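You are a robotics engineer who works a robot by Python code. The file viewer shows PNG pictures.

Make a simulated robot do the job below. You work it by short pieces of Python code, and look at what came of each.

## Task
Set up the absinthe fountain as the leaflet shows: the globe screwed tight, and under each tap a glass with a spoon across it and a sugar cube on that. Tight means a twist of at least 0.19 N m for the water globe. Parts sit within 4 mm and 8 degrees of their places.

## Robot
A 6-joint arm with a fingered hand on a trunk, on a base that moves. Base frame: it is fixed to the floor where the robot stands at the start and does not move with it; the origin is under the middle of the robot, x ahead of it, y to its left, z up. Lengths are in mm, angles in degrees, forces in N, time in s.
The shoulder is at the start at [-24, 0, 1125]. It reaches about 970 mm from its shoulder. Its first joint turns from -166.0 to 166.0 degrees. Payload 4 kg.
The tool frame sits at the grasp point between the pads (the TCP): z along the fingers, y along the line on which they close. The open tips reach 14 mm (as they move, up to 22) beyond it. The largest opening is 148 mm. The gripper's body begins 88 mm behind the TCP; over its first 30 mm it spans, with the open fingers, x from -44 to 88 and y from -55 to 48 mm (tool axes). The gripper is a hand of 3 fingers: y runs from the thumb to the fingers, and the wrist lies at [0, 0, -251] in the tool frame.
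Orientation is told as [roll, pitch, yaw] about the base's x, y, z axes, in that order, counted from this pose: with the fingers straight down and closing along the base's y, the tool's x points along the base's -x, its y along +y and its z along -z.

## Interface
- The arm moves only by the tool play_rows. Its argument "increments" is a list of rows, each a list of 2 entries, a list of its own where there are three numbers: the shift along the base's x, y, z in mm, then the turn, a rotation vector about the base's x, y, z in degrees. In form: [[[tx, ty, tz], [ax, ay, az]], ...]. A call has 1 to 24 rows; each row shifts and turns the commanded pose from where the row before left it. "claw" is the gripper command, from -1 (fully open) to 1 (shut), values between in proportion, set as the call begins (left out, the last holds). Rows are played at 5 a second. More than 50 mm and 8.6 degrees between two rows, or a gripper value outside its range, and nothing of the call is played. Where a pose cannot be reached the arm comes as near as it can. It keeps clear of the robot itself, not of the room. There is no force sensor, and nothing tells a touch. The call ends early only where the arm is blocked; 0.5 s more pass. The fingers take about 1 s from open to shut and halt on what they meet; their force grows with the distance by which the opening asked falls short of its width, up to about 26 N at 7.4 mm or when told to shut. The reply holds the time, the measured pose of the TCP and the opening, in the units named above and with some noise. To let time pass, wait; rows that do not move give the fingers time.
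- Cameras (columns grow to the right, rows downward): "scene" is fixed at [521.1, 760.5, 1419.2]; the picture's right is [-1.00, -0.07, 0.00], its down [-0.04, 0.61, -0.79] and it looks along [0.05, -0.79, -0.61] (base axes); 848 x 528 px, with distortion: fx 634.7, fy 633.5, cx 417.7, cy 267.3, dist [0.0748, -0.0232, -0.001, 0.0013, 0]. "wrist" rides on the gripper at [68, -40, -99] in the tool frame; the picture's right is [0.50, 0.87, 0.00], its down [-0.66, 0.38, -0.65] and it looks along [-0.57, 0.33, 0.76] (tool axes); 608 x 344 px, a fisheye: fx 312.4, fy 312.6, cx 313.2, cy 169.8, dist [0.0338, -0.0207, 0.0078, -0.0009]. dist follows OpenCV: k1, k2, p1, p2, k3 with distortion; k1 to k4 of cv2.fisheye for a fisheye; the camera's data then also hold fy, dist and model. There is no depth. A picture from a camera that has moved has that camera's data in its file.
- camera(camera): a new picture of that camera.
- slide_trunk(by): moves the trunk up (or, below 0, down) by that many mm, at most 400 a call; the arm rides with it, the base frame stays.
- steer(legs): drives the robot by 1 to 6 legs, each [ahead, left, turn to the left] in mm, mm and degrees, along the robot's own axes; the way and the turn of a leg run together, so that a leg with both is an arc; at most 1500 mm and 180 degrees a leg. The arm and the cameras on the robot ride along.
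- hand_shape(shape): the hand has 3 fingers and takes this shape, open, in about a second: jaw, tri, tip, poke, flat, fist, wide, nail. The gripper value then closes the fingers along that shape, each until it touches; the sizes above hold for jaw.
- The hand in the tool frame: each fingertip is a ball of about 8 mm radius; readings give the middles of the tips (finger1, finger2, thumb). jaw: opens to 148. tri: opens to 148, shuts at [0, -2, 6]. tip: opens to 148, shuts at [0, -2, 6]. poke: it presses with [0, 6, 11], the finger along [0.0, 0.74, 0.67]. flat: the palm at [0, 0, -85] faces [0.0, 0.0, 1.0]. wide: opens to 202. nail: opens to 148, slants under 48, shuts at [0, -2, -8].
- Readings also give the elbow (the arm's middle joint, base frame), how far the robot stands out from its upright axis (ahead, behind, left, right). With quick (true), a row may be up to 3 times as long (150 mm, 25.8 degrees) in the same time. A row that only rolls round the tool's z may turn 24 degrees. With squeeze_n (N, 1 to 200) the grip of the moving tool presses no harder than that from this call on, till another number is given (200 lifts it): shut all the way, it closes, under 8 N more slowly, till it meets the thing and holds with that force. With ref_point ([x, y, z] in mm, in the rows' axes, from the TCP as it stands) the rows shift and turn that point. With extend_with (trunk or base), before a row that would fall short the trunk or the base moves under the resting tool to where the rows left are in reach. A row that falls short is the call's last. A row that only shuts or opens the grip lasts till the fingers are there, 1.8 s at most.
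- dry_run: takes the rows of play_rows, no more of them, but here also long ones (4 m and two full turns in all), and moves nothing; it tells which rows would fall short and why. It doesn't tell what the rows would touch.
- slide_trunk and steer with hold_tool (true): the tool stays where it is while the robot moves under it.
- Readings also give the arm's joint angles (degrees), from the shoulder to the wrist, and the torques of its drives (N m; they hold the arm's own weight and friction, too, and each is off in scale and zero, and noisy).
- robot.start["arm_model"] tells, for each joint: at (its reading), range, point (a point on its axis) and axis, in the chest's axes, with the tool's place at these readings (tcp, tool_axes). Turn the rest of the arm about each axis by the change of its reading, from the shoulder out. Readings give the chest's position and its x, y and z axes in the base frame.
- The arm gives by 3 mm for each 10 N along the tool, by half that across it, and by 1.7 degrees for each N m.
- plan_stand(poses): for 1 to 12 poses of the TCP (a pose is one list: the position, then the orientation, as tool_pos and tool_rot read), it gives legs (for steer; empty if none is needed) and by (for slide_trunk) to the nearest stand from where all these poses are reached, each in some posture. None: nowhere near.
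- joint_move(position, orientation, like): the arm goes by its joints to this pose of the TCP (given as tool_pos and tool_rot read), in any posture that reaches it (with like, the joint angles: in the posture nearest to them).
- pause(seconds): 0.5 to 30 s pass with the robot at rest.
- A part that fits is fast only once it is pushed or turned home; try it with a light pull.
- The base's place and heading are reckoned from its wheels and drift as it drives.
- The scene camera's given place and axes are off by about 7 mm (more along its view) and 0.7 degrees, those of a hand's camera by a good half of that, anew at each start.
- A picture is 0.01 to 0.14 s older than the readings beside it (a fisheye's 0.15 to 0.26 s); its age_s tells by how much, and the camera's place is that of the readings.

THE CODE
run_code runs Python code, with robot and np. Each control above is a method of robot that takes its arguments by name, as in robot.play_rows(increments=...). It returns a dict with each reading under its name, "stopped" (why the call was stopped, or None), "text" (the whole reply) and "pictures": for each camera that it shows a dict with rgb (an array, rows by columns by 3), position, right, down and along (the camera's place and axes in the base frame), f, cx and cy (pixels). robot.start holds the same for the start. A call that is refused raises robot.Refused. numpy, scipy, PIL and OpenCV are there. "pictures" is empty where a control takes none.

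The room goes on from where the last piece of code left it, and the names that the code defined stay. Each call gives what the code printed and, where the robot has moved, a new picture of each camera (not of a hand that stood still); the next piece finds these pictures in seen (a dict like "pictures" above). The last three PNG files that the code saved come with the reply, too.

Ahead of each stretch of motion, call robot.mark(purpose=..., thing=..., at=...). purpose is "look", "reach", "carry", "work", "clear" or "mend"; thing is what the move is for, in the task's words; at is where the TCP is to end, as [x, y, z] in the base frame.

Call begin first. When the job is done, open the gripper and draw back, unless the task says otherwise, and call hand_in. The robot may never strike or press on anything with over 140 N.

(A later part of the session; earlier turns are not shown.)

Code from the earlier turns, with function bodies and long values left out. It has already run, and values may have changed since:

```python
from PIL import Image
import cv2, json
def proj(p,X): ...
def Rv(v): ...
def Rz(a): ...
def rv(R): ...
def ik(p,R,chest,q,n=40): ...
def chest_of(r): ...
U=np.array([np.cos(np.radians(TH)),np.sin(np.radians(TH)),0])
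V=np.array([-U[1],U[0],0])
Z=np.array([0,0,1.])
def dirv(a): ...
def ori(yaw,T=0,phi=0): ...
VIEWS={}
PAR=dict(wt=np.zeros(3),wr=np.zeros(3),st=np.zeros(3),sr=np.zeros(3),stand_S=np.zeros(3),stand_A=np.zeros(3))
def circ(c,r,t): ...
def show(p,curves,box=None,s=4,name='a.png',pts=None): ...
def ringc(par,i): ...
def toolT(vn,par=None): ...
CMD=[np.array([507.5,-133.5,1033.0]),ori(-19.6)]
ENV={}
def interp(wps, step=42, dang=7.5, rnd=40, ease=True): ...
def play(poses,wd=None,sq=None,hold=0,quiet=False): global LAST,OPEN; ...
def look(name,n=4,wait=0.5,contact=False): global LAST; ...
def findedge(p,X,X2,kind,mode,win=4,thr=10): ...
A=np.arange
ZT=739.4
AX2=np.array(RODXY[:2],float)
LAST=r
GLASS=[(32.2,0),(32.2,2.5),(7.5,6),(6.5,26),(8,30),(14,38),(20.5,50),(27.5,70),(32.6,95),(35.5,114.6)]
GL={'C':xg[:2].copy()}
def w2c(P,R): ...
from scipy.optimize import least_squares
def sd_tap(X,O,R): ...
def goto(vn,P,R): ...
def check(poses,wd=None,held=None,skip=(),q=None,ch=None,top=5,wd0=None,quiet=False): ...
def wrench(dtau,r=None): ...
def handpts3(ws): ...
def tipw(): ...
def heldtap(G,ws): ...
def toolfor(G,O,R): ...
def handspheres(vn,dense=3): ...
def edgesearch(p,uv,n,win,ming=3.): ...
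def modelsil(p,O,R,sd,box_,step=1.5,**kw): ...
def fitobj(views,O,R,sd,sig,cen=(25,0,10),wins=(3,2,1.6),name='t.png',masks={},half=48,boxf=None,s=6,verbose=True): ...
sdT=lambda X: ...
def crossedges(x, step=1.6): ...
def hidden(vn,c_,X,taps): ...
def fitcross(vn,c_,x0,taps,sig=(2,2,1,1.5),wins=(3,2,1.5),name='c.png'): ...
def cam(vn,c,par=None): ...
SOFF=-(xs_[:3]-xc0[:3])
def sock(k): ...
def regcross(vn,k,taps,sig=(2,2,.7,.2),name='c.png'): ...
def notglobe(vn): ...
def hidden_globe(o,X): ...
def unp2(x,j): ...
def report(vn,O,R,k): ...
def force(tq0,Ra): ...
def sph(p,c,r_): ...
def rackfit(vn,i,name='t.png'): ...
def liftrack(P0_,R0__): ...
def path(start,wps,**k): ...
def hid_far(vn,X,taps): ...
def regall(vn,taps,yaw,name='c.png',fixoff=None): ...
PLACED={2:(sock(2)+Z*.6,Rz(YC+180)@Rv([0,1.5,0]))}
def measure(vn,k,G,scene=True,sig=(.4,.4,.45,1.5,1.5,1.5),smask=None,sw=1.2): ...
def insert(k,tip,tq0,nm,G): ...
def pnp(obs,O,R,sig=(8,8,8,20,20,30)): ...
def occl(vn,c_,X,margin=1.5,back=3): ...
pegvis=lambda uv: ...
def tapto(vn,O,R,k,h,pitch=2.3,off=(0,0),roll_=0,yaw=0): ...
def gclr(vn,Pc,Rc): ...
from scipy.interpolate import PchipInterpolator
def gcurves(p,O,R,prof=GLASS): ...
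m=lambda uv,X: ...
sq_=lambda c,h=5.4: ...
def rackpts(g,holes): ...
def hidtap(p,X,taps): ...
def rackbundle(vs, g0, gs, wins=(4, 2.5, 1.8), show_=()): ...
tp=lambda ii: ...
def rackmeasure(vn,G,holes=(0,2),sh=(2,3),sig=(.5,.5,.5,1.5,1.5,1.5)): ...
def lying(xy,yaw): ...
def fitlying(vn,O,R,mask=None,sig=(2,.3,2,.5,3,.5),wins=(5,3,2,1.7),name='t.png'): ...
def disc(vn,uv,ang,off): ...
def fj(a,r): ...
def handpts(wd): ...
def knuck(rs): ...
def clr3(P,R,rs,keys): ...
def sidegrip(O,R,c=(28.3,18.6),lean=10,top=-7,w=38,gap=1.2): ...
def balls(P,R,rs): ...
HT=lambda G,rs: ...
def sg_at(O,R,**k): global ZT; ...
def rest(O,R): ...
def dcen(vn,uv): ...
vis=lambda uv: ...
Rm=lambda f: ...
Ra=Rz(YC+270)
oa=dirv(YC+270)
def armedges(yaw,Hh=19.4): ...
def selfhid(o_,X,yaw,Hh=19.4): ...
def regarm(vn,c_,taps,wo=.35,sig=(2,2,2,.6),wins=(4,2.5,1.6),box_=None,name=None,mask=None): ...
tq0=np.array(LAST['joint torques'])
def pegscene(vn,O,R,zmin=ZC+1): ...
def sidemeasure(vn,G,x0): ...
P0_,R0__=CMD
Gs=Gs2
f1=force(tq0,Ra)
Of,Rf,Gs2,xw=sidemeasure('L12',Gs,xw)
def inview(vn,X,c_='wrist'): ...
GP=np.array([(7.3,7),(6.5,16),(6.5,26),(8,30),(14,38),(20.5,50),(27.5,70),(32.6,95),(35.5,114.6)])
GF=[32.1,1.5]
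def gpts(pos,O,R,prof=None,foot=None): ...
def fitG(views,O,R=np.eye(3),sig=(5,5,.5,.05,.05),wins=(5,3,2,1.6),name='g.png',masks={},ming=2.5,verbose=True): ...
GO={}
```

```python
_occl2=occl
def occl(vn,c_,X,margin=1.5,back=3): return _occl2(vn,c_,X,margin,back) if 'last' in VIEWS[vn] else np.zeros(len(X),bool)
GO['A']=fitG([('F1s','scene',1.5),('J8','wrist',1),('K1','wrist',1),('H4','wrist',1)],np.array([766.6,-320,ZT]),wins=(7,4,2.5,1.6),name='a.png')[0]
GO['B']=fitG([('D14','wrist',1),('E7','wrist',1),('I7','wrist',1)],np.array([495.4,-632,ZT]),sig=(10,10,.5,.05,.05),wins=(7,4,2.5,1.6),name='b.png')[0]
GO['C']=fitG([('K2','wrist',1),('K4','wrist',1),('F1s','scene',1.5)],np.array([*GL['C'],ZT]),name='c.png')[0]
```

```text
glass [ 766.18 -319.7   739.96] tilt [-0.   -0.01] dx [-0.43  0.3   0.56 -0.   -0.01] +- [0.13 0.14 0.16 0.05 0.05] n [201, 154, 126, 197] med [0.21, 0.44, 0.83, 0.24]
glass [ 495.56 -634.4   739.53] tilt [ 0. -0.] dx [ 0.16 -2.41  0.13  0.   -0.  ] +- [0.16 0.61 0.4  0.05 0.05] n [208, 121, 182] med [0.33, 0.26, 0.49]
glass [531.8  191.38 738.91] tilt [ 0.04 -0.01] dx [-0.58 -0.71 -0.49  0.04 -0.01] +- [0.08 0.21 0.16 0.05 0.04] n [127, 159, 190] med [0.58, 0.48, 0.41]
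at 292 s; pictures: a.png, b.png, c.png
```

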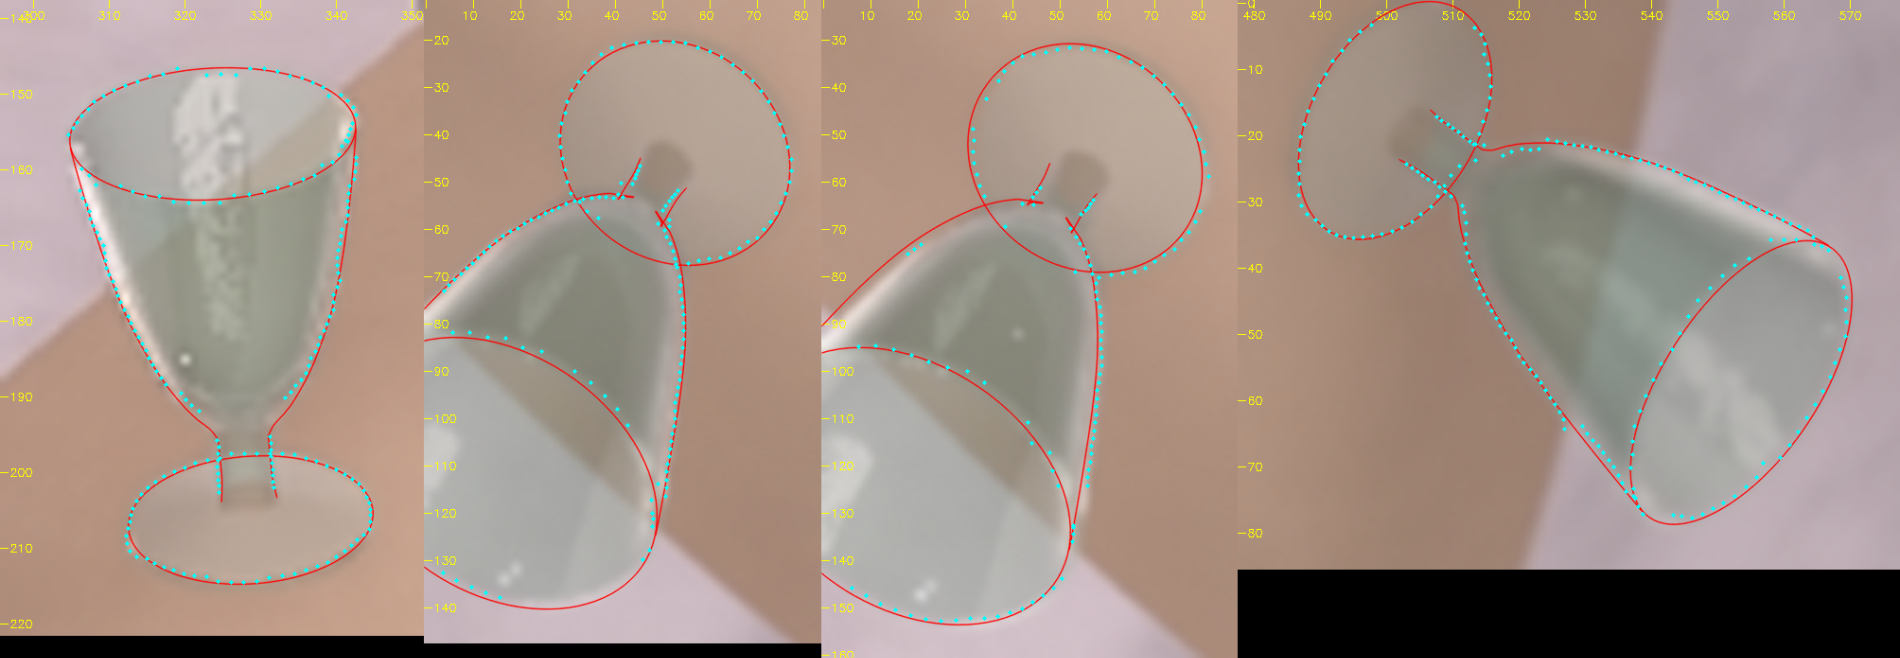

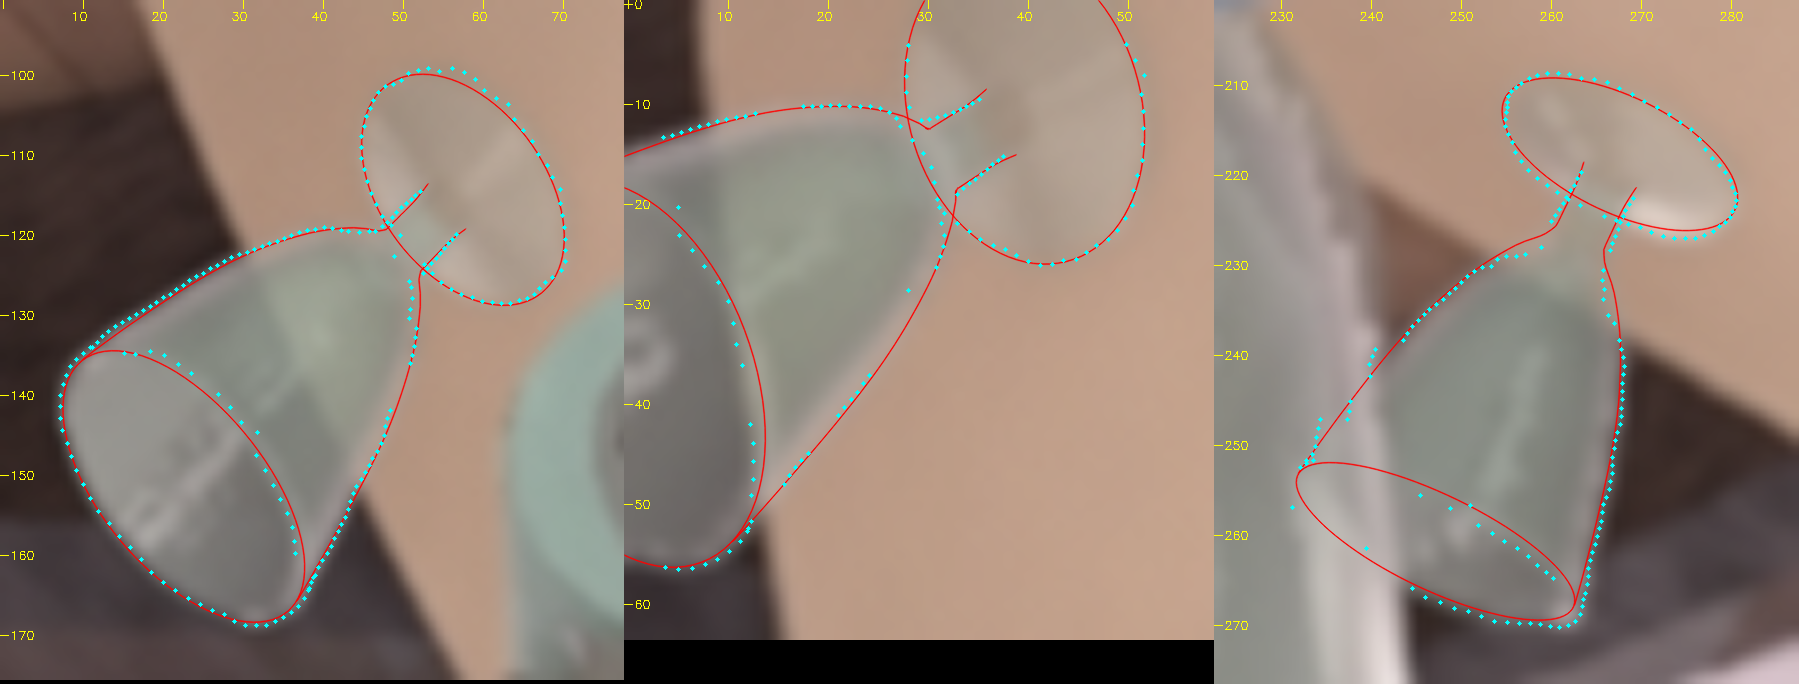

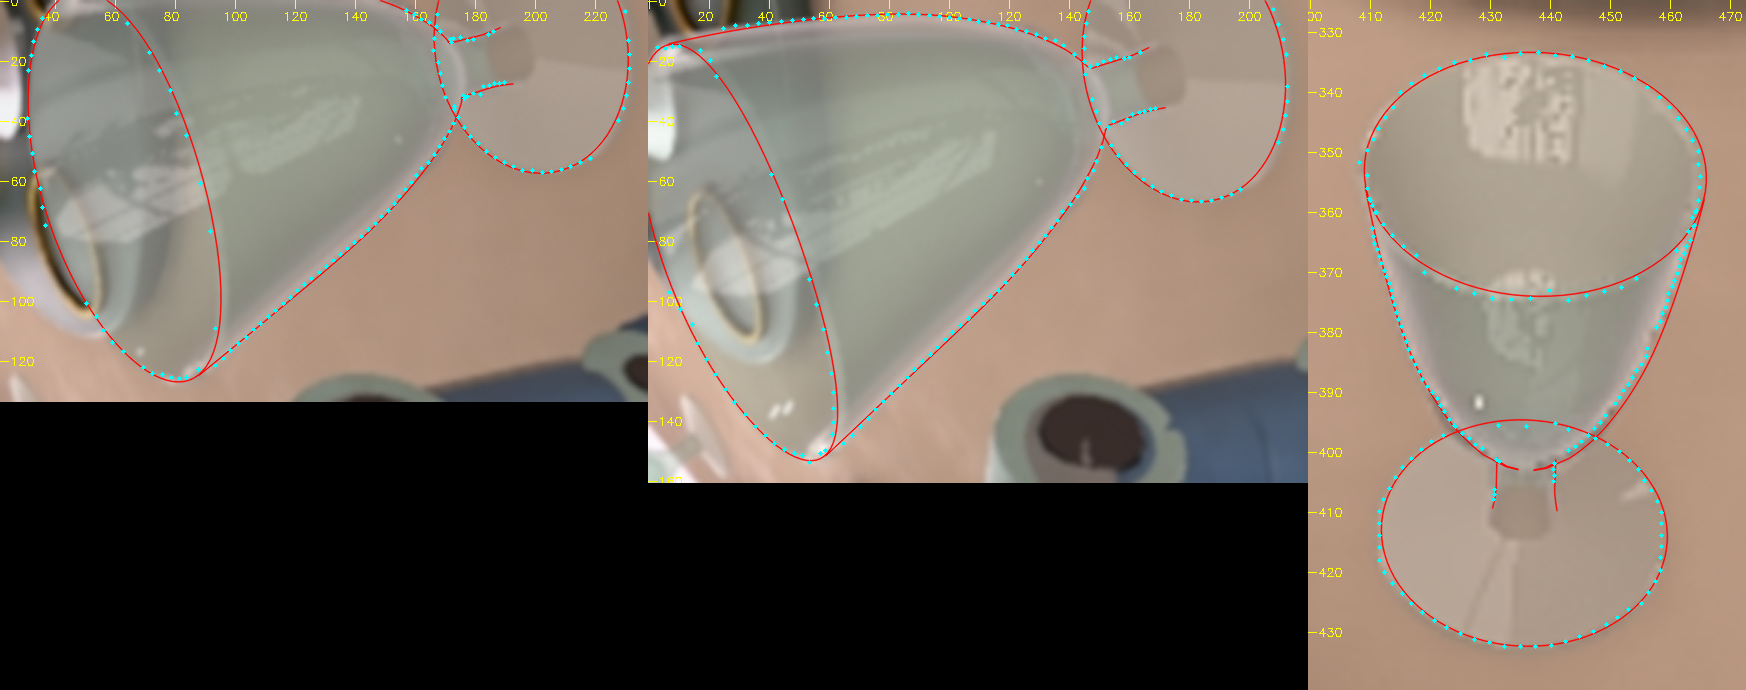

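```python
GO['D']=np.array([*GL['D'],ZT])+[.6,.5,0]
for k in 'ABCD': GO[k][2]=ZT; ENV['glass'+k]=(ENV['glass'+k][0],GO[k].copy(),GLASS)
sdrev=ENV['glassA'][0]; print([ringc(PAR,i).round(1) for i in range(4)],PAR['base'], ENV['leaflet'][1:],ENV['base'][1:])
RC=[None]*4
for i in range(4):
    c_=ringc(PAR,i); k=int(round((np.degrees(np.arctan2(c_[1]-AX2[1],c_[0]-AX2[0]))-24.86)/90))%4; RC[k]=np.array([c_[0],c_[1],754.])
PALM=np.array([[44*np.cos(t)*s,48*np.sin(t)*s,z,.5] for t in np.radians(np.arange(0,360,10)) for s,z in((1,-88),(1,-96),(1,-106),(1,-118),(.9,-86),(.7,-85),(.45,-85),(.2,-85))])
def glassrel(T,d=9):
    Rt=ori(90,T,0)
    def f(x):
        B=np.array([dirv(a)*x[2] for a in(30,270)])@Rt.T+[x[0],0,x[1]]; s=sdrev(B,np.zeros(3),GLASS); return [s[0]-10.3,s[1]-10.3,B[0,2]-(114.6-d)]
    x=least_squares(f,[0,95,45]).x; return x
def glassgrip(O,phi,T=32,d=9):
    x=glassrel(T,d); Rt=ori(phi+90,T,phi); return O+dirv(phi)*x[0]+Z*x[1]-Rt[:,2]*6,Rt
def clr4(P,R,wd,keys):
    H=np.vstack([handpts(wd),PALM,knuck([8+wd/2]*3)]); X=H[:,:3]@R.T+P; o_={}
    for k in keys:
        d=ENV[k][0](X,*ENV[k][1:])-H[:,3]; o_[k]=(round(float(d.min()),1),int(d.argmin()))
    return o_
for T in (28,31,34,37):
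    x=glassrel(T); wd=2*(x[2]-2.4-8); print('T',T,x,'w',round(wd,1))
    for dphi in (0,30,60):
        Pp,Rp=glassgrip(RC[3],295-dphi,T); print('   ',dphi,clr4(Pp,Rp,wd,['t3','globe']),'+8',clr4(Pp+Z*8,Rp,wd,['t3']),'open',clr4(Pp,Rp,wd+24,['t3','crossB','col']))
```

```text
[array([608.8, -97.4, 757.6]), array([475.8, -48.6, 757.6]), array([ 427.1, -181.6,  757.6]), array([ 560. , -230.3,  757.6])] [ 517.93 -139.48   24.86  100.13  757.59   35.73] (array([877.38,  91.07, 870.89]), array([[ 0.36,  0.46,  0.81],
       [ 0.93, -0.17, -0.31],
       [ 0.  ,  0.87, -0.49]]), array([211.14, 153.98,   3.  ])) (array([ 517.93, -139.48,  739.4 ]), [(150, 0), (150, 21)])
T 28 [-1.21 94.97 45.28] w 69.8
    0 {'t3': (-0.6, 140), 'globe': (74.0, 143)} +8 {'t3': (4.1, 144)} open {'t3': (-0.6, 140), 'crossB': (44.5, 140), 'col': (58.5, 23)}
    30 {'t3': (-0.8, 140), 'globe': (64.1, 368)} +8 {'t3': (3.5, 144)} open {'t3': (-0.8, 140), 'crossB': (29.4, 3), 'col': (30.3, 11)}
    60 {'t3': (-1.1, 144), 'globe': (43.8, 379)} +8 {'t3': (2.1, 136)} open {'t3': (-1.1, 144), 'crossB': (8.0, 378), 'col': (13.9, 11)}
T 31 [-1.05 93.85 45.65] w 70.5
    0 {'t3': (3.6, 140), 'globe': (80.7, 42)} +8 {'t3': (7.6, 140)} open {'t3': (3.6, 140), 'crossB': (50.0, 140), 'col': (59.3, 23)}
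    30 {'t3': (2.7, 140), 'globe': (67.4, 368)} +8 {'t3': (6.9, 140)} open {'t3': (2.7, 140), 'crossB': (32.3, 3), 'col': (31.0, 11)}
    60 {'t3': (1.7, 140), 'globe': (46.4, 379)} +8 {'t3': (5.6, 132)} open {'t3': (1.7, 140), 'crossB': (11.2, 378), 'col': (14.0, 11)}
T 34 [-0.83 92.72 46.05] w 71.3
    0 {'t3': (8.6, 140), 'globe': (86.9, 42)} +8 {'t3': (11.3, 140)} open {'t3': (8.6, 140), 'crossB': (54.1, 373), 'col': (60.2, 23)}
    30 {'t3': (7.7, 140), 'globe': (70.9, 368)} +8 {'t3': (10.4, 140)} open {'t3': (7.7, 140), 'crossB': (35.3, 3), 'col': (31.8, 11)}
    60 {'t3': (6.8, 140), 'globe': (49.1, 368)} +8 {'t3': (9.3, 140)} open {'t3': (6.8, 140), 'crossB': (14.6, 379), 'col': (14.2, 11)}
T 37 [-0.82 91.64 46.38] w 72.0
    0 {'t3': (13.8, 140), 'globe': (93.0, 42)} +8 {'t3': (15.5, 140)} open {'t3': (13.8, 140), 'crossB': (56.7, 372), 'col': (61.0, 23)}
    30 {'t3': (12.8, 140), 'globe': (74.3, 369)} +8 {'t3': (14.6, 140)} open {'t3': (12.8, 140), 'crossB': (38.2, 4), 'col': (32.6, 11)}
    60 {'t3': (12.0, 140), 'globe': (51.7, 368)} +8 {'t3': (13.5, 140)} open {'t3': (12.0, 140), 'crossB': (17.8, 379), 'col': (14.4, 11)}
at 292 s; pictures: none, as the robot has not moved
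```

```python
ch=chest_of(LAST); GT=33
def solveq(P,R):
    out=[]
    for j7 in(-120,0,120):
        j1=-np.degrees(np.arctan2(P[1]+21,P[0]-63))-20
        q,e=ik(P,R,ch,np.array([j1,45,0,80,0,50,j7],float)); out.append((e+(0 if q[5]>0 else 50),q))
    e,q=min(out,key=lambda a:a[0]); return q,e
def table_(O,phis,keys,wd=100):
    for ph in phis:
        Pp,Rp=glassgrip(O,ph,GT); q,e=solveq(Pp,Rp)
        if e<1:
            qs,_,res=check([w2c(Pp,Rp)],wd,wd0=wd,q=q,quiet=True); m=min(((v[0],k) for k,v in res.items() if k not in keys))
            print('   ',ph,q.round(0),m)
for k in 'BADC': print('glass',k); table_(GO[k],range(0,360,20),('glass'+k,))
for k in (3,0,1,2): print('ring',k); table_(RC[k],[(25+90*k+d)%360 for d in range(-60,61,20)],('t%d'%k,))
```

```text
glass B
    60 [ 25.  72.   0.  36. -33.  61.  92.] (49.9, 'table')
    80 [ 26.  62.   0.  59. -38.  39.  82.] (49.9, 'table')
    100 [ 29.  57.   0.  70. -37.  22.  64.] (49.9, 'table')
    120 [34. 55.  0. 75. -1. 11.  9.] (49.9, 'table')
    140 [ 38.  56.   0.  74.  48.  18. -59.] (49.9, 'table')
    160 [ 42.  60.   0.  66.  52.  33. -81.] (49.9, 'table')
    180 [ 44.  67.   0.  50.  46.  51. -91.] (49.9, 'table')
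glass A
    100 [ -6.  70.   0.  40. -39.  55.  87.] (-47.7, 'lid')
    120 [ -4.  61.   0.  59. -42.  35.  76.] (-36.7, 'lid')
    140 [ -0.  57.   0.  69. -36.  19.  52.] (-23.3, 'lid')
    160 [  4.  56.   0.  71.  11.  13. -13.] (-3.7, 'lid')
    180 [  8.  57.   0.  67.  42.  24. -62.] (24.0, 'lid')
    200 [ 11.  63.   0.  55.  43.  41. -81.] (44.1, 'lid')
    220 [ 13.  75.   0.  29.  38.  63. -88.] (44.3, 'lid')
glass D
    140 [-46.  70.   0.  44. -45.  55.  91.] (19.0, 'ridge')
    160 [-44.  62.   0.  62. -50.  36.  81.] (21.4, 'ridge')
    180 [-40.  57.   0.  71. -48.  21.  61.] (31.7, 'ridge')
    200 [-36.  56.   0.  73.  -8.  12.   3.] (39.1, 'leaflet')
    220 [-32.  57.   0.  69.  34.  21. -58.] (35.3, 'leaflet')
    240 [-29.  62.   0.  58.  37.  38. -79.] (37.6, 'leaflet')
    260 [-27.  72.   0.  36.  33.  59. -89.] (45.8, 'leaflet')
glass C
    0 [ -39.   60.    0.   65.    6.   81. -163.] (49.9, 'table')
    60 [-51.  59.   0.  69. -21.  79. 162.] (49.9, 'table')
    80 [-54.  56.   0.  78. -30.  71. 153.] (49.9, 'table')
    100 [-57.  52.   0.  88. -41.  61. 147.] (49.9, 'table')
    120 [-59.  47.   0.  99. -54.  51. 142.] (49.9, 'table')
    140 [-59.  43.   0. 110. -72.  41. 142.] (49.9, 'table')
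    160 [-56.  40.   0. 119. -96.  33. 146.] (49.9, 'table')
    180 [ -51.   38.    0.  125. -127.   28.  154.] (49.9, 'table')
    200 [ -45.   36.    0.  128. -162.   24.  165.] (49.9, 'table')
    240 [ -32.   37.    0.  122.  111.   22. -157.] (49.9, 'table')
    260 [ -29.   39.    0.  114.   74.   29. -140.] (49.9, 'table')
    280 [ -28.   43.    0.  104.   50.   40. -135.] (49.9, 'table')
    300 [ -29.   47.    0.   93.   35.   52. -137.] (49.9, 'table')
    320 [ -31.   52.    0.   82.   24.   63. -143.] (49.9, 'table')
    340 [ -35.   56.    0.   72.   15.   73. -152.] (49.9, 'table')
ring 3
    235 [  18.   43.    0.   98.   52.   47. -134.] (11.8, 'col')
    255 [  17.   48.    0.   86.   39.   59. -138.] (21.9, 'col')
    275 [  15.   53.    0.   74.   29.   70. -145.] (40.2, 'col')
    295 [  11.   58.    0.   64.   19.   80. -155.] (43.5, 'base')
    315 [   8.   61.    0.   55.   10.   88. -166.] (24.6, 'lid')
    355 [ -0.  62.   0.  54.  -8.  89. 168.] (-19.1, 'lid')
ring 0
    325 [  -6.   63.    0.   52.   11.   89. -161.] (-37.0, 'lid')
    5 [-14.  65.   0.  47.  -7.  93. 172.] (-1.0, 'lid')
    25 [-18.  62.   0.  54. -16.  87. 159.] (26.2, 'lid')
    45 [-22.  57.   0.  65. -25.  77. 149.] (40.0, 'col')
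    65 [-24.  52.   0.  77. -35.  66. 140.] (21.7, 'col')
    85 [-26.  47.   0.  90. -46.  54. 135.] (11.7, 'col')
ring 1
    55 [-29.  41.   0. 104. -32.  58. 159.] (11.8, 'col')
    75 [-33.  38.   0. 112. -45.  50. 156.] (21.9, 'col')
    95 [-35.  35.   0. 121. -61.  43. 156.] (40.2, 'col')
    115 [-35.  32.   0. 130. -84.  37. 160.] (43.5, 'base')
    135 [ -32.   30.    0.  138. -114.   34.  168.] (40.0, 'col')
ring 2
    205 [  23.   30.    0.  138.  104.   34. -169.] (43.5, 'base')
    225 [  24.   32.    0.  130.   76.   37. -161.] (40.0, 'col')
    245 [  23.   35.    0.  121.   54.   44. -157.] (21.7, 'col')
    265 [  20.   38.    0.  112.   38.   51. -157.] (11.7, 'col')
at 292 s; pictures: none, as the robot has not moved
```

```python
def glassgrip(O,phi,T=33,d=9,fin=270):
    x=glassrel(T,d); Rt=ori(phi+{270:90,30:210}[fin],T,phi); return O+dirv(phi)*x[0]+Z*x[1]-Rt[:,2]*6,Rt
print([np.degrees(np.arctan2(*(glassgrip(GO['D'],160,fin=30)[1]@dirv(a))[1::-1])).round(0) for a in (30,150,270)])
P,R=toolT('L12'); P0_,R0__=CMD; zt_=R[:,2]; rel=[(P0_+Z*3,R0__),(P0_+Z*6.5,R0__),(P0_+Z*6.5-zt_*10+oa*.5,R0__),(P0_+Z*7-zt_*24+oa*3,R0__)]
print([clr4(P+Pc-P0_-Z*2,R,40,['t3','t2','globe','crossB']) for Pc,_ in rel[1:]])
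Pg,Rg=glassgrip(GO['B'],170); pa=w2c(Pg-Rg[:,2]*60,Rg); Rm=lambda f:Rv(rv(pa[1]@R0__.T)*f)@R0__
ps1=path(rel[-1],[(P0_+Z*10-zt_*42+oa*25,R0__),(P0_+Z*15-zt_*50+oa*120,Rm(.15))],rnd=25,ease=False)
ps2=path(ps1[-1],[(pa[0]-Rg[:,2]*45+Z*10+[0,25,0],Rm(.9)),pa])
qs,e,res=check(rel+ps1,40,wd0=15,top=6); qs2,e,res=check(ps2,104,wd0=40,q=qs[-1],top=6); print(np.vstack([qs[::2],qs2[::2]]).round(0))
```

```text
[np.float64(160.0), np.float64(44.0), np.float64(-84.0)]
[{'t3': (4.8, 35), 't2': (22.1, 463), 'globe': (10.8, 489), 'crossB': (6.9, 23)}, {'t3': (7.4, 23), 't2': (22.2, 452), 'globe': (15.7, 34), 'crossB': (9.6, 23)}, {'t3': (14.6, 35), 't2': (25.8, 454), 'globe': (21.5, 35), 'crossB': (20.1, 23)}]
n 8 ikerr 0.3 qend [ 38.  51.   0.  88.  80.  86. -36.] maxdq [3. 1. 0. 8. 3. 2. 3.] min|J6| 86.0
  clear [('t3', (-1.8, 0, 35)), ('crossB', (4.9, 1, 23)), ('globe', (8.6, 1, 30)), ('t2', (22.3, 2, 27)), ('rod', (35.6, 1, 35)), ('crossA', (38.7, 0, 30))]
n 14 ikerr 0.0 qend [ 46.  55.   0.  67.  50.  43. -89.] maxdq [1. 3. 0. 3. 5. 7. 6.] min|J6| 43.0
  clear [('glassB', (38.6, 13, 35)), ('t3', (91.1, 0, 35)), ('table', (99.1, 13, 35)), ('crossB', (125.5, 0, 35)), ('globe', (130.4, 0, 35)), ('t2', (150.1, 0, 27))]
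[[ 30.  49.   0. 114.  96.  89. -46.]
 [ 30.  48.   0. 114.  96.  89. -46.]
 [ 33.  48.   0. 114.  93.  90. -46.]
 [ 37.  49.   0. 103.  87.  89. -40.]
 [ 38.  51.   0.  88.  80.  86. -36.]
 [ 38.  51.   0.  88.  80.  86. -36.]
 [ 40.  51.   0.  83.  73.  83. -39.]
 [ 43.  51.   0.  77.  65.  80. -44.]
 [ 44.  51.   0.  73.  58.  75. -51.]
 [ 46.  50.   0.  70.  53.  69. -59.]
 [ 47.  50.   0.  69.  49.  62. -69.]
 [ 48.  50.   0.  70.  48.  53. -80.]
 [ 46.  55.   0.  67.  50.  43. -89.]]
at 292 s; pictures: none, as the robot has not moved
```

```python
ps1=path(rel[-1],[(P0_+Z*10-zt_*42+oa*25,R0__),(P0_+Z*15-zt_*50+oa*90,Rm(.1))],rnd=25)
ps2=path(ps1[-1],[(pa[0]-Rg[:,2]*45+Z*10+[0,25,0],Rm(.9)),pa])
qs,e,res=check(rel+ps1,40,wd0=15,top=3); qs2,e,res=check(ps2,104,wd0=40,q=qs[-1],top=3)
robot.mark(purpose='clear',thing='tap',at=[float(x) for x in ps1[-1][0]])
play(rel+ps1,wd=40); look('M0',n=6,wait=0)
robot.mark(purpose='reach',thing='glass',at=[float(x) for x in pa[0]])
play(ps2,wd=104); look('M1',n=8)
Og,Rgl=fitG([('M1','wrist',1)],GO['B'],sig=(5,5,1,.05,.05),wins=(8,5,3,1.8),name='a.png')
Image.fromarray(cam('M0','wrist')['rgb']).resize((1216,688)).save('b.png')
```

```text
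n 8 ikerr 0.3 qend [ 38.  50.   0.  96.  84.  88. -38.] maxdq [2. 1. 0. 7. 3. 2. 3.] min|J6| 88.0
  clear [('t3', (-1.8, 0, 35)), ('crossB', (4.9, 1, 23)), ('globe', (8.6, 1, 30))]
n 15 ikerr 0.0 qend [ 46.  55.   0.  67.  50.  43. -89.] maxdq [1. 3. 0. 4. 4. 6. 6.] min|J6| 43.0
  clear [('glassB', (38.6, 14, 35)), ('t3', (72.7, 0, 35)), ('table', (99.1, 14, 35))]
t 294.3 pos [540.3, -319.2, 977.6] err [3.61 1.73 2.58] [ 0.11  0.43 -0.35] w 38.8 q [37.6, 49.4, 0.0, 96.0, 83.7, 87.0, -37.5] 
   tq [1.23, -20.88, -0.34, -5.04, 0.65, 0.89, -0.12] tips [[24.3, 13.7, 5.6], [-24.9, 13.4, 5.7], [-0.1, -28.4, 6.2]]
M0 P [ 539.52 -320.06  976.67] read-Pm [0.43 0.58 0.91] Pm-cmd-b [1.18 0.95 0.07] rot-cmd [ 0.12  0.47 -0.39] w 38.8
t 297.6 pos [460.9, -628.2, 886.5] err [1.89 1.51 0.25] [ 0.36 -0.27 -0.22] w 101.7 q [46.1, 55.4, 0.0, 66.8, 50.4, 43.5, -89.1] 
   tq [1.83, -24.61, -0.11, -8.1, 0.54, 0.06, -0.06] tips [[51.8, 30.2, 5.4], [-51.9, 29.9, 6.3], [0.2, -59.9, 5.6]]
M1 P [ 461.06 -629.46  887.17] read-Pm [-0.18  1.24 -0.08] Pm-cmd-b [ 0.06  0.07 -0.97] rot-cmd [ 0.36 -0.42 -0.43] w 101.7
glass [ 500.62 -635.38  739.33] tilt [0.01 0.01] dx [ 5.07 -0.99 -0.07  0.01  0.01] +- [0.3  0.25 0.4  0.05 0.05] n [157] med [0.57]
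at 298 s; pictures: scene, wrist, a.png, b.png
```

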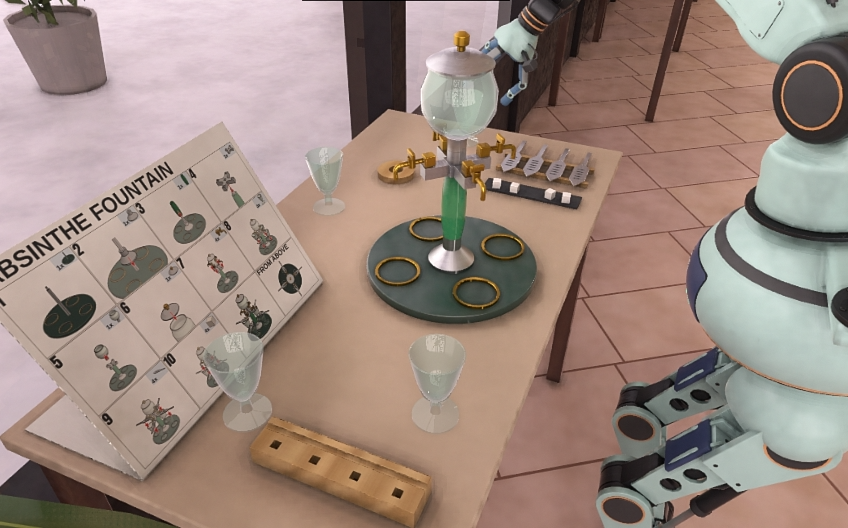

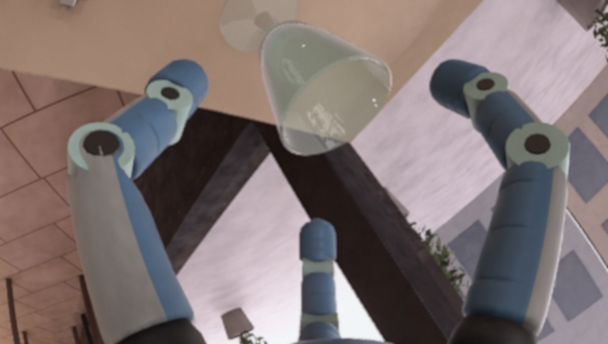

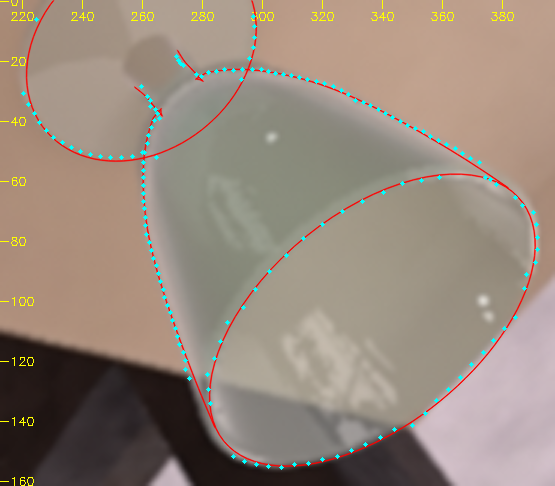

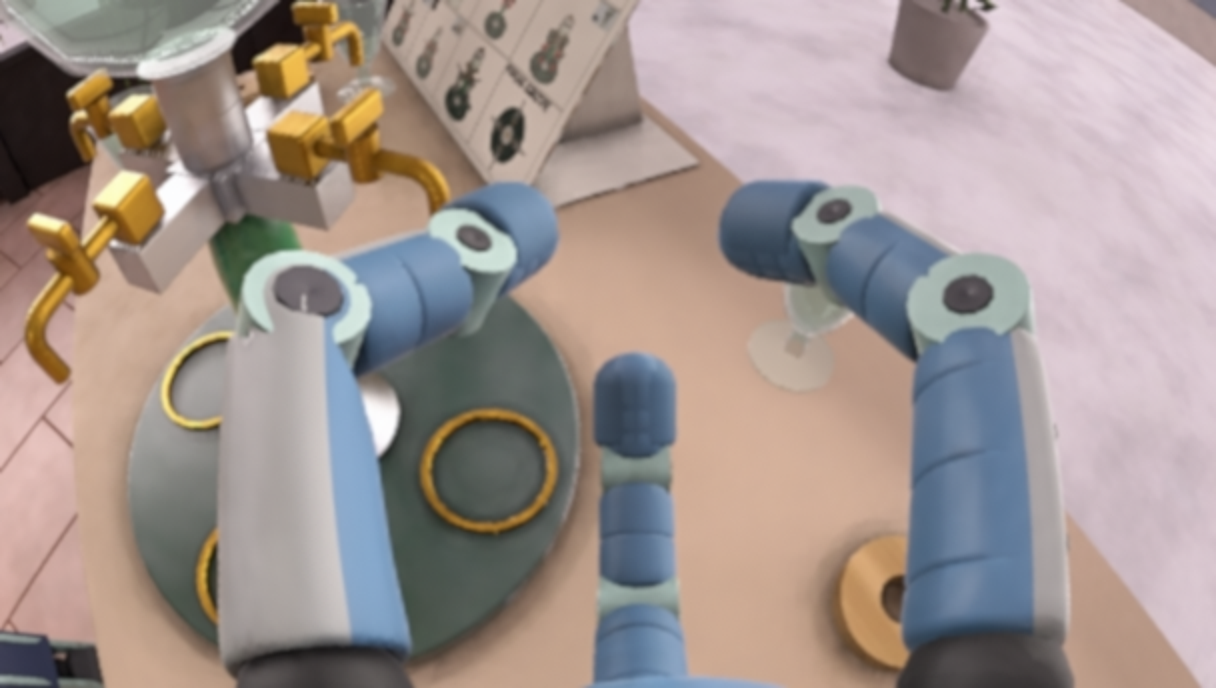

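```python
Og,Rgl=fitG([('M1','wrist',1)],Og,sig=(5,5,4,.3,.3),wins=(3,2.2,1.6),name='a.png')
def gcentre(vn,O,R=np.eye(3)):
    P,Rt=toolT(vn); rs_=np.array(VIEWS[vn]['last']['fingertips']); B=(rs_+np.array([dirv(a)*2.4 for a in(30,150,270)]))@Rt.T+P; Bl=(B-O)@R
    print('balls z',Bl[:,2].round(1),'gaps',(sdrev(Bl,np.zeros(3),GLASS)-10.3).round(1),'centre',(P+Rt[:,2]*6-O)@R)
gcentre('M1',Og)
```

```text
glass [ 500.69 -635.13  738.89] tilt [0.4  0.15] dx [ 0.26 -0.24 -0.45  0.4   0.15] +- [0.29 0.25 0.35 0.15 0.14] n [148] med [0.34]
balls z [161.4 159.7 109.4] gaps [40.2 39.1 43.6] centre [-36.36   6.31 143.27]
at 298 s; pictures: a.png
```

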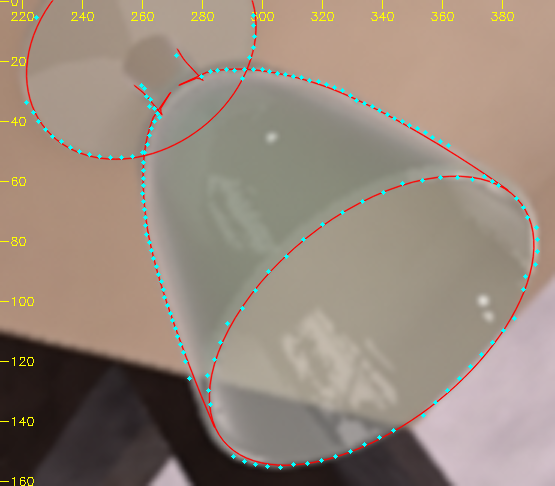

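```python
ENV['glassB']=(sdrev,Og.copy(),GLASS)
Pg,Rg=glassgrip(Og,170); pg=goto('M1',Pg,Rg); ps=interp([(pg[0]-Rg[:,2]*25,pg[1]),pg],step=22); check(ps,94,top=2)
robot.mark(purpose='reach',thing='glass',at=[float(x) for x in pg[0]])
play(ps,wd=94); look('M2',n=8,wait=0)
Og,Rgl=fitG([('M2','wrist',1)],Og,sig=(3,3,3,.4,.4),wins=(6,3,1.8),name='a.png'); gcentre('M2',Og); print(glassrel(33))
```

```text
n 4 ikerr 0.1 qend [ 43.  64.   0.  57.  48.  42. -86.] maxdq [1. 3. 0. 3. 1. 0. 1.] min|J6| 42.0
  clear [('glassB', (7.9, 2, 23)), ('table', (52.0, 3, 35))]
t 299.3 pos [499.0, -636.3, 836.8] err [ 2.73 -0.08  0.71] [ 0.3  -0.21 -0.15] w 92.3 q [42.8, 63.8, 0.0, 56.9, 48.3, 42.2, -85.0] 
   tq [1.6, -24.45, -0.35, -7.9, 0.47, 0.0, -0.14] tips [[46.8, 26.9, 5.9], [-46.9, 27.6, 6.8], [1.0, -55.1, 5.5]]
M2 P [ 498.8  -636.22  837.32] read-Pm [-0.03  0.   -0.36] Pm-cmd-b [ 0.76 -0.28 -0.53] rot-cmd [ 0.25 -0.21 -0.2 ] w 92.3
glass [ 500.26 -635.39  738.99] tilt [0.1  0.29] dx [-0.08 -0.38  0.1   0.1   0.29] +- [0.15 0.15 0.14 0.12 0.11] n [161] med [0.39]
balls z [108.5 108.3  62.6] gaps [10.1 10.4 10.4] centre [ 1.78 -0.14 93.29]
[-0.89 93.09 45.92]
at 299 s; pictures: scene, wrist, a.png
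```

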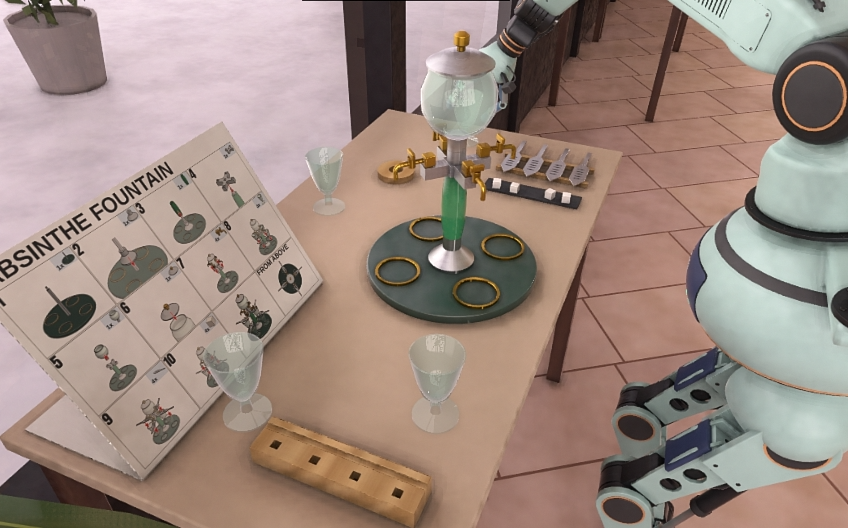

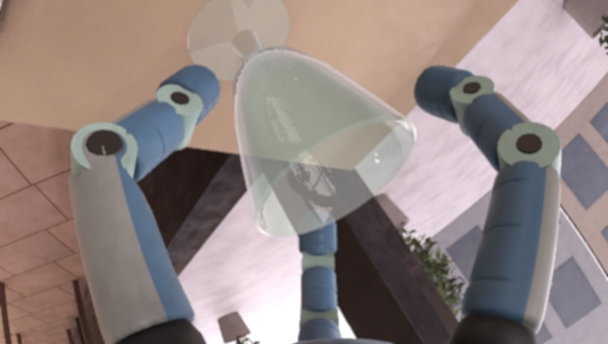

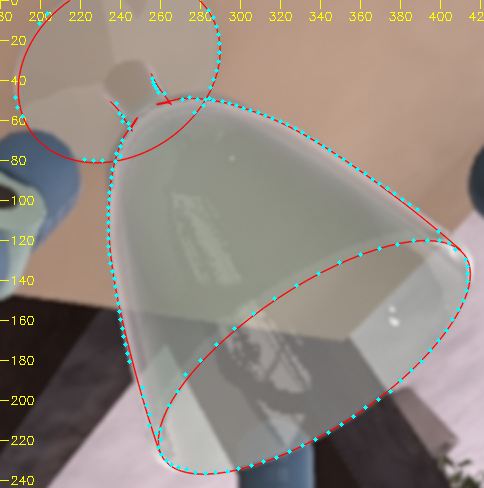

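```python
robot.mark(purpose='reach',thing='glass',at=[float(x) for x in CMD[0]]); tqo=np.array(LAST['joint torques'])
play([],wd=0,sq=10,hold=1); print(force(tqo,np.eye(3))); look('M3',n=8,wait=0,contact=True)
O1,R1=fitG([('M3','wrist',1)],Og,sig=(3,3,3,3,3),wins=(9,5,3,1.8),name='a.png'); gcentre('M3',O1,R1)
```

```text
t 301.0 pos [498.9, -636.4, 836.5] err [ 2.63 -0.18  0.41] [ 0.3  -0.21 -0.25] w 65.4 q [42.8, 63.7, 0.0, 57.0, 48.4, 42.1, -85.1] 
   tq [2.08, -25.23, -0.28, -8.57, 0.42, -0.02, -0.06] tips [[33.5, 19.5, 5.8], [-33.0, 18.9, 6.1], [0.1, -41.9, 6.1]]
[-0.51 -0.27  1.48]
M3 P [ 498.96 -636.4   836.85] read-Pm [-0.06 -0.   -0.35] Pm-cmd-b [ 0.69 -0.38 -0.85] rot-cmd [ 0.24 -0.22 -0.27] w 65.4
glass [ 500.26 -635.21  738.6 ] tilt [0.22 0.44] dx [ 0.54 -0.09 -0.39  0.22  0.44] +- [0.18 0.16 0.14 0.14 0.12] n [129] med [0.31]
balls z [104.6 104.3  68.8] gaps [-4.2 -5.  -2. ] centre [ 1.22 -0.14 93.21]
at 301 s; pictures: scene, wrist, a.png
```

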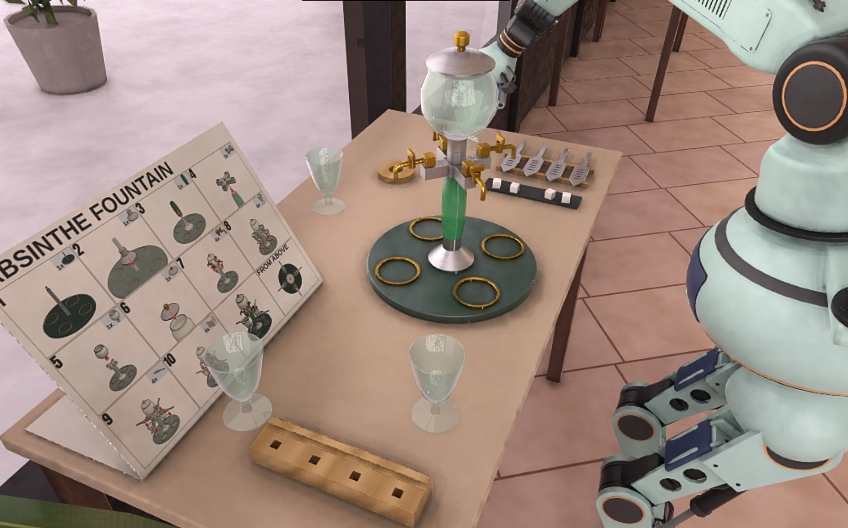

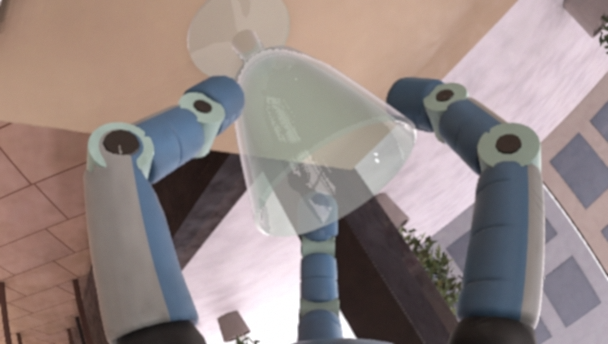

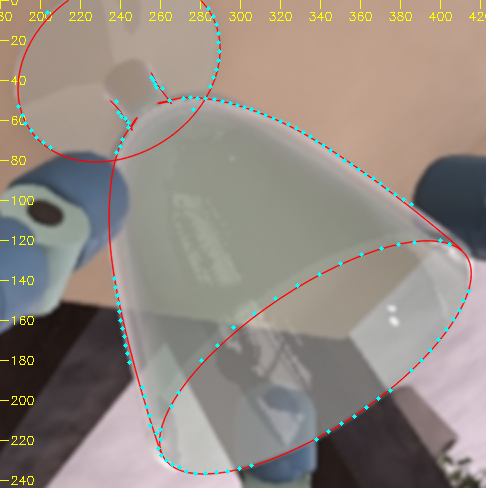

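```python
P,R=toolT('M3'); Gg=(R.T@(O1-P),R.T@R1); P0_,R0__=CMD
robot.mark(purpose='carry',thing='glass',at=[float(x) for x in P0_+Z*14])
play([(P0_+Z*z,R0__) for z in (1.5,4,8,14)]); look('M4',n=8,wait=0)
def gheld(vn,G,extra=(),sig=(2,2,2,2,2),wins=(6,3,1.8),name='a.png'):
    P,R=toolT(vn); O_,R_=fitG([(vn,'wrist',1)]+list(extra),P+R@G[0],R@G[1],sig=sig,wins=wins,name=name); G_=(R.T@(O_-P),R.T@R_); print('change',(G_[0]-G[0])@R.T,rv(G[1].T@G_[1])); return O_,R_,G_
O1,R1,Gg=gheld('M4',Gg); gcentre('M4',O1,R1)
```

```text
t 302.3 pos [497.9, -635.4, 852.2] err [1.63 0.82 2.11] [ 0.18 -0.29 -0.35] w 63.2 q [43.0, 62.0, 0.0, 58.1, 47.8, 42.6, -84.4] 
   tq [1.95, -25.89, -0.25, -8.49, 0.67, -0.04, -0.18] tips [[33.2, 18.1, 5.9], [-32.8, 18.3, 5.1], [-1.0, -40.7, 6.2]]
M4 P [ 497.83 -636.31  852.  ] read-Pm [0.26 1.03 0.07] Pm-cmd-b [-0.63 -0.41  0.44] rot-cmd [ 0.17 -0.27 -0.38] w 63.2
glass [ 501.33 -635.55  754.23] tilt [-0.   -1.22] dx [ 0.15 -0.1   0.46 -0.15 -1.61] +- [0.19 0.16 0.16 0.13 0.11] n [128] med [0.37]
change [ 2.11 -0.3   0.47] [-0.15 -1.61  0.  ]
balls z [102.7 104.   69.9] gaps [-4.2 -5.4 -3.1] centre [ 1.71 -0.1  92.72]
at 302 s; pictures: scene, wrist, a.png
```

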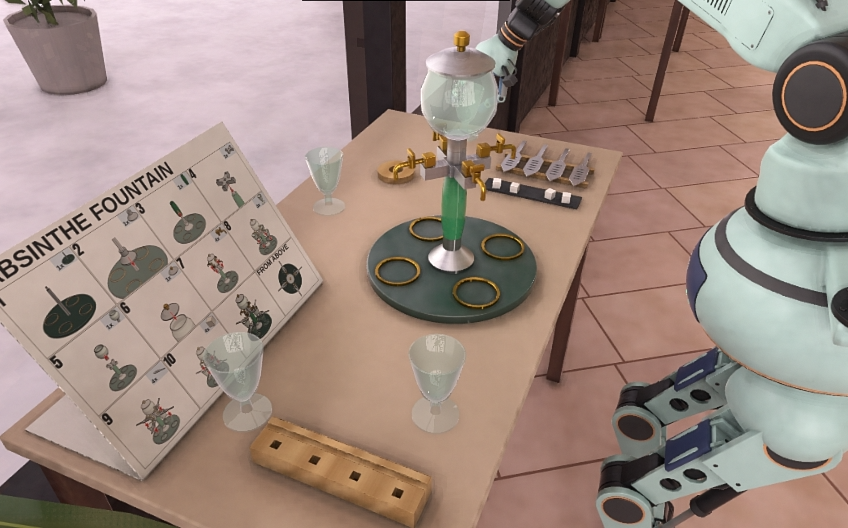

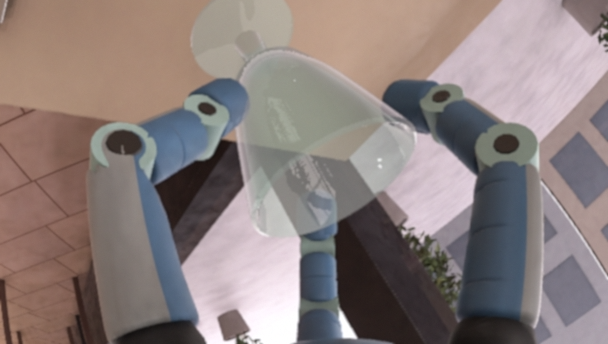

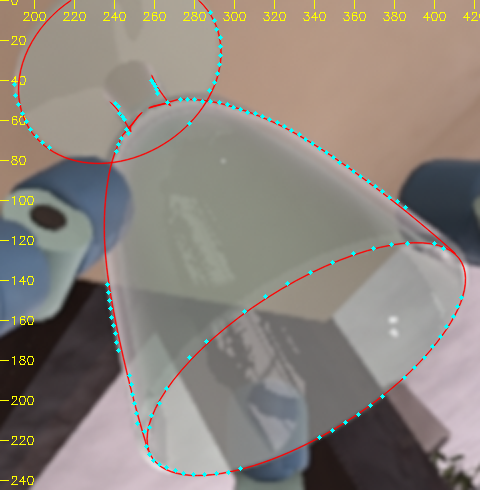

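```python
GPT=np.array([[*(dirv(a)*(r-1)+Z*z),1] for a in range(0,360,20) for r,z in((32.2,1),(35.5,113.6),(27.5,70))]+[[0,0,1,1]])
def heldG(G): return np.vstack([np.c_[GPT[:,:3]@G[1].T+G[0],GPT[:,3]],PALM,knuck([40]*3)])
def glasspose(G,O,phi):
    # tool pose that holds the glass upright at O with the wrist leaning toward phi
    Rt=G[1].T; up=-Rt[:,2]; Rt=Rz(phi-np.degrees(np.arctan2(up[1],up[0])))@Rt; return O-Rt@G[0],Rt
sdbox=ENV['rack'][0]; Rtab=np.c_[U,V,Z]
ENV['spoons']=(sdbox,np.array([322,-505,757.]),Rtab,np.array([115,90,18.])); ENV['tray']=(sdbox,np.array([365,-396,751.]),Rtab,np.array([105,20,12.]))
ENV['base']=(ENV['base'][0],ENV['base'][1],[(150,0),(150,14.6)])
def sdtor(X,c): q=X-c; return np.hypot(np.hypot(q[...,0],q[...,1])-35.7,q[...,2])-2.6
for k in range(4): ENV['ring%d'%k]=(sdtor,RC[k]+Z*3.6)
ENV.pop('glassB'); P0_,R0__=CMD; ph=230
pt=w2c(*glasspose(Gg,RC[2]+Z*16,ph)); Rm=lambda f:Rv(rv(pt[1]@R0__.T)*f)@R0__; print(rv(pt[1]@R0__.T))
ps=interp([(P0_+[-8,25,60],Rm(.05)),(pt[0]+dirv(255)*170+Z*45,Rm(.75)),(pt[0]+dirv(235)*55+Z*10,pt[1]),pt],rnd=60,step=36)
qs,e,res=check(ps,64,wd0=64,held=heldG(Gg),top=10); print(qs[::2].round(0))
```

```text
[-0.35  0.95 60.24]
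n 16 ikerr 0.0 qend [  24.   30.    0.  128.   66.   38. -155.] maxdq [5. 5. 0. 7. 5. 3. 8.] min|J6| 38.0
  clear [('ring2', (10.5, 15, 107)), ('t2', (11.9, 15, 199)), ('base', (16.0, 15, 68)), ('crossA', (29.3, 15, 17)), ('bell', (30.4, 15, 116)), ('table', (30.6, 15, 68)), ('spoons', (38.9, 4, 92)), ('col', (40.6, 15, 23)), ('tray', (49.1, 9, 95)), ('crossB', (51.7, 15, 460))]
[[  43.   62.    0.   58.   48.   43.  -84.]
 [  43.   54.    0.   66.   48.   44.  -87.]
 [  44.   47.    0.   80.   52.   46. -102.]
 [  44.   41.    0.   92.   54.   47. -116.]
 [  44.   36.    0.  103.   54.   48. -129.]
 [  43.   31.    0.  112.   54.   48. -139.]
 [  38.   29.    0.  120.   55.   46. -147.]
 [  31.   29.    0.  126.   59.   42. -154.]
 [  24.   30.    0.  128.   66.   38. -155.]]
at 302 s; pictures: none, as the robot has not moved
```

```python
robot.mark(purpose='carry',thing='glass',at=[float(x) for x in pt[0]])
play(ps); look('M5',n=8)
def regring(vn,c_,ks=(0,1,2,3),main=2,wins=(6,3,2),mask=None):
    # shift of the camera so that the rings match
    if c_=='wrist': PAR['e_'+vn]=np.zeros(6)
    else: VIEWS[vn]['soff']=SOFF
    p=cam(vn,c_); x=np.zeros(3); ts=A(0,360,5.); RX=np.vstack([circ(RC[k]+Z*3.59,35.73,ts) for k in ks]); RX2=np.vstack([circ(RC[k]+Z*3.59,35.73,ts+.1) for k in ks]); wt=np.repeat([1 if k==main else .3 for k in ks],len(ts)); sg=np.array([2,2,1.5 if c_=='wrist' else .3])
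    for win in wins:
        ur,nr,ok=findedge(p,RX-x,RX2-x,'gold','ridge',win if c_=='wrist' else 2.5,15); ok&=~hid_far(vn,RX,list(PLACED.values())) if c_=='wrist' else True; fs=.15*win+.1
        if mask: ok&=mask(ur)
        res=lambda x:((proj(p,RX[ok]-x)-ur[ok])*nr[ok]).sum(1)
        sol=least_squares(lambda x:np.r_[np.sign(res(x))*fs*np.sqrt(np.log1p((res(x)/fs)**2))*1.5*wt[ok],x/sg],x,x_scale=sg); x=sol.x
    print(vn,c_,'ring off',x,'+-',np.sqrt(np.diag(np.linalg.inv(sol.jac.T@sol.jac))),int((wt[ok]==1).sum()),ok.sum(),np.median(np.abs(res(x))).round(2))
    if c_=='wrist': PAR['e_'+vn][:3]=x
    else: VIEWS[vn]['soff']=SOFF+x
    return ur[ok]
uw=regring('M5','wrist'); us=regring('M5','scene')
O1,R1,Gg=gheld('M5',Gg,name='a.png'); print('wrist only',O1-RC[2])
O2_,R2_=fitG([('M5','scene',1.5)],O1,R1,sig=(2,2,.5,.5,.5),wins=(4,2.5,1.8),name='b.png'); print('scene only',O2_-RC[2])
show(cam('M5','wrist'),[circ(RC[2]+Z*3.59,35.73,A(0,361,5.)),circ(O1+R1[:,2]*1.5,32.1,A(0,361,5.))],(150,0,330,120),6,'c.png',uw);
```

```text
t 305.9 pos [426.2, -183.8, 866.2] err [ 1.61  0.09 -0.02] [ 0.23  0.1  -0.2 ] w 62.6 q [23.6, 29.8, 0.0, 127.3, 66.1, 38.6, -154.8] 
   tq [0.64, -16.89, -0.44, -4.15, 0.34, 0.85, -0.12] tips [[32.8, 18.2, 5.0], [-30.9, 18.6, 4.9], [0.3, -40.1, 6.4]]
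M5 P [ 426.3  -184.12  867.56] read-Pm [-0.08 -0.   -1.05] Pm-cmd-b [-0.41 -0.61 -0.37] rot-cmd [ 0.35  0.01 -0.2 ] w 62.6
M5 wrist ring off [-0.75 -2.37 -1.08] +- [0.46 0.17 0.54] 12 82 0.28
M5 scene ring off [ 0.51  0.78 -0.02] +- [0.23 0.5  0.29] 54 249 0.1
glass [ 427.31 -181.82  769.47] tilt [ 0.92 -1.75] dx [ 0.4   0.18  0.77 -0.26 -1.59] +- [0.18 0.17 0.17 0.13 0.11] n [125] med [0.38]
change [1.28 1.96 0.81] [-0.26 -1.59 -0.  ]
wrist only [ 0.24 -0.24 15.47]
glass [ 426.66 -182.33  769.65] tilt [ 0.34 -2.25] dx [-0.92  1.19  0.2  -0.72 -0.13] +- [0.78 0.39 0.45 0.22 0.24] n [152] med [0.31]
scene only [-0.41 -0.75 15.65]
at 306 s; pictures: scene, wrist, a.png, b.png, c.png
```

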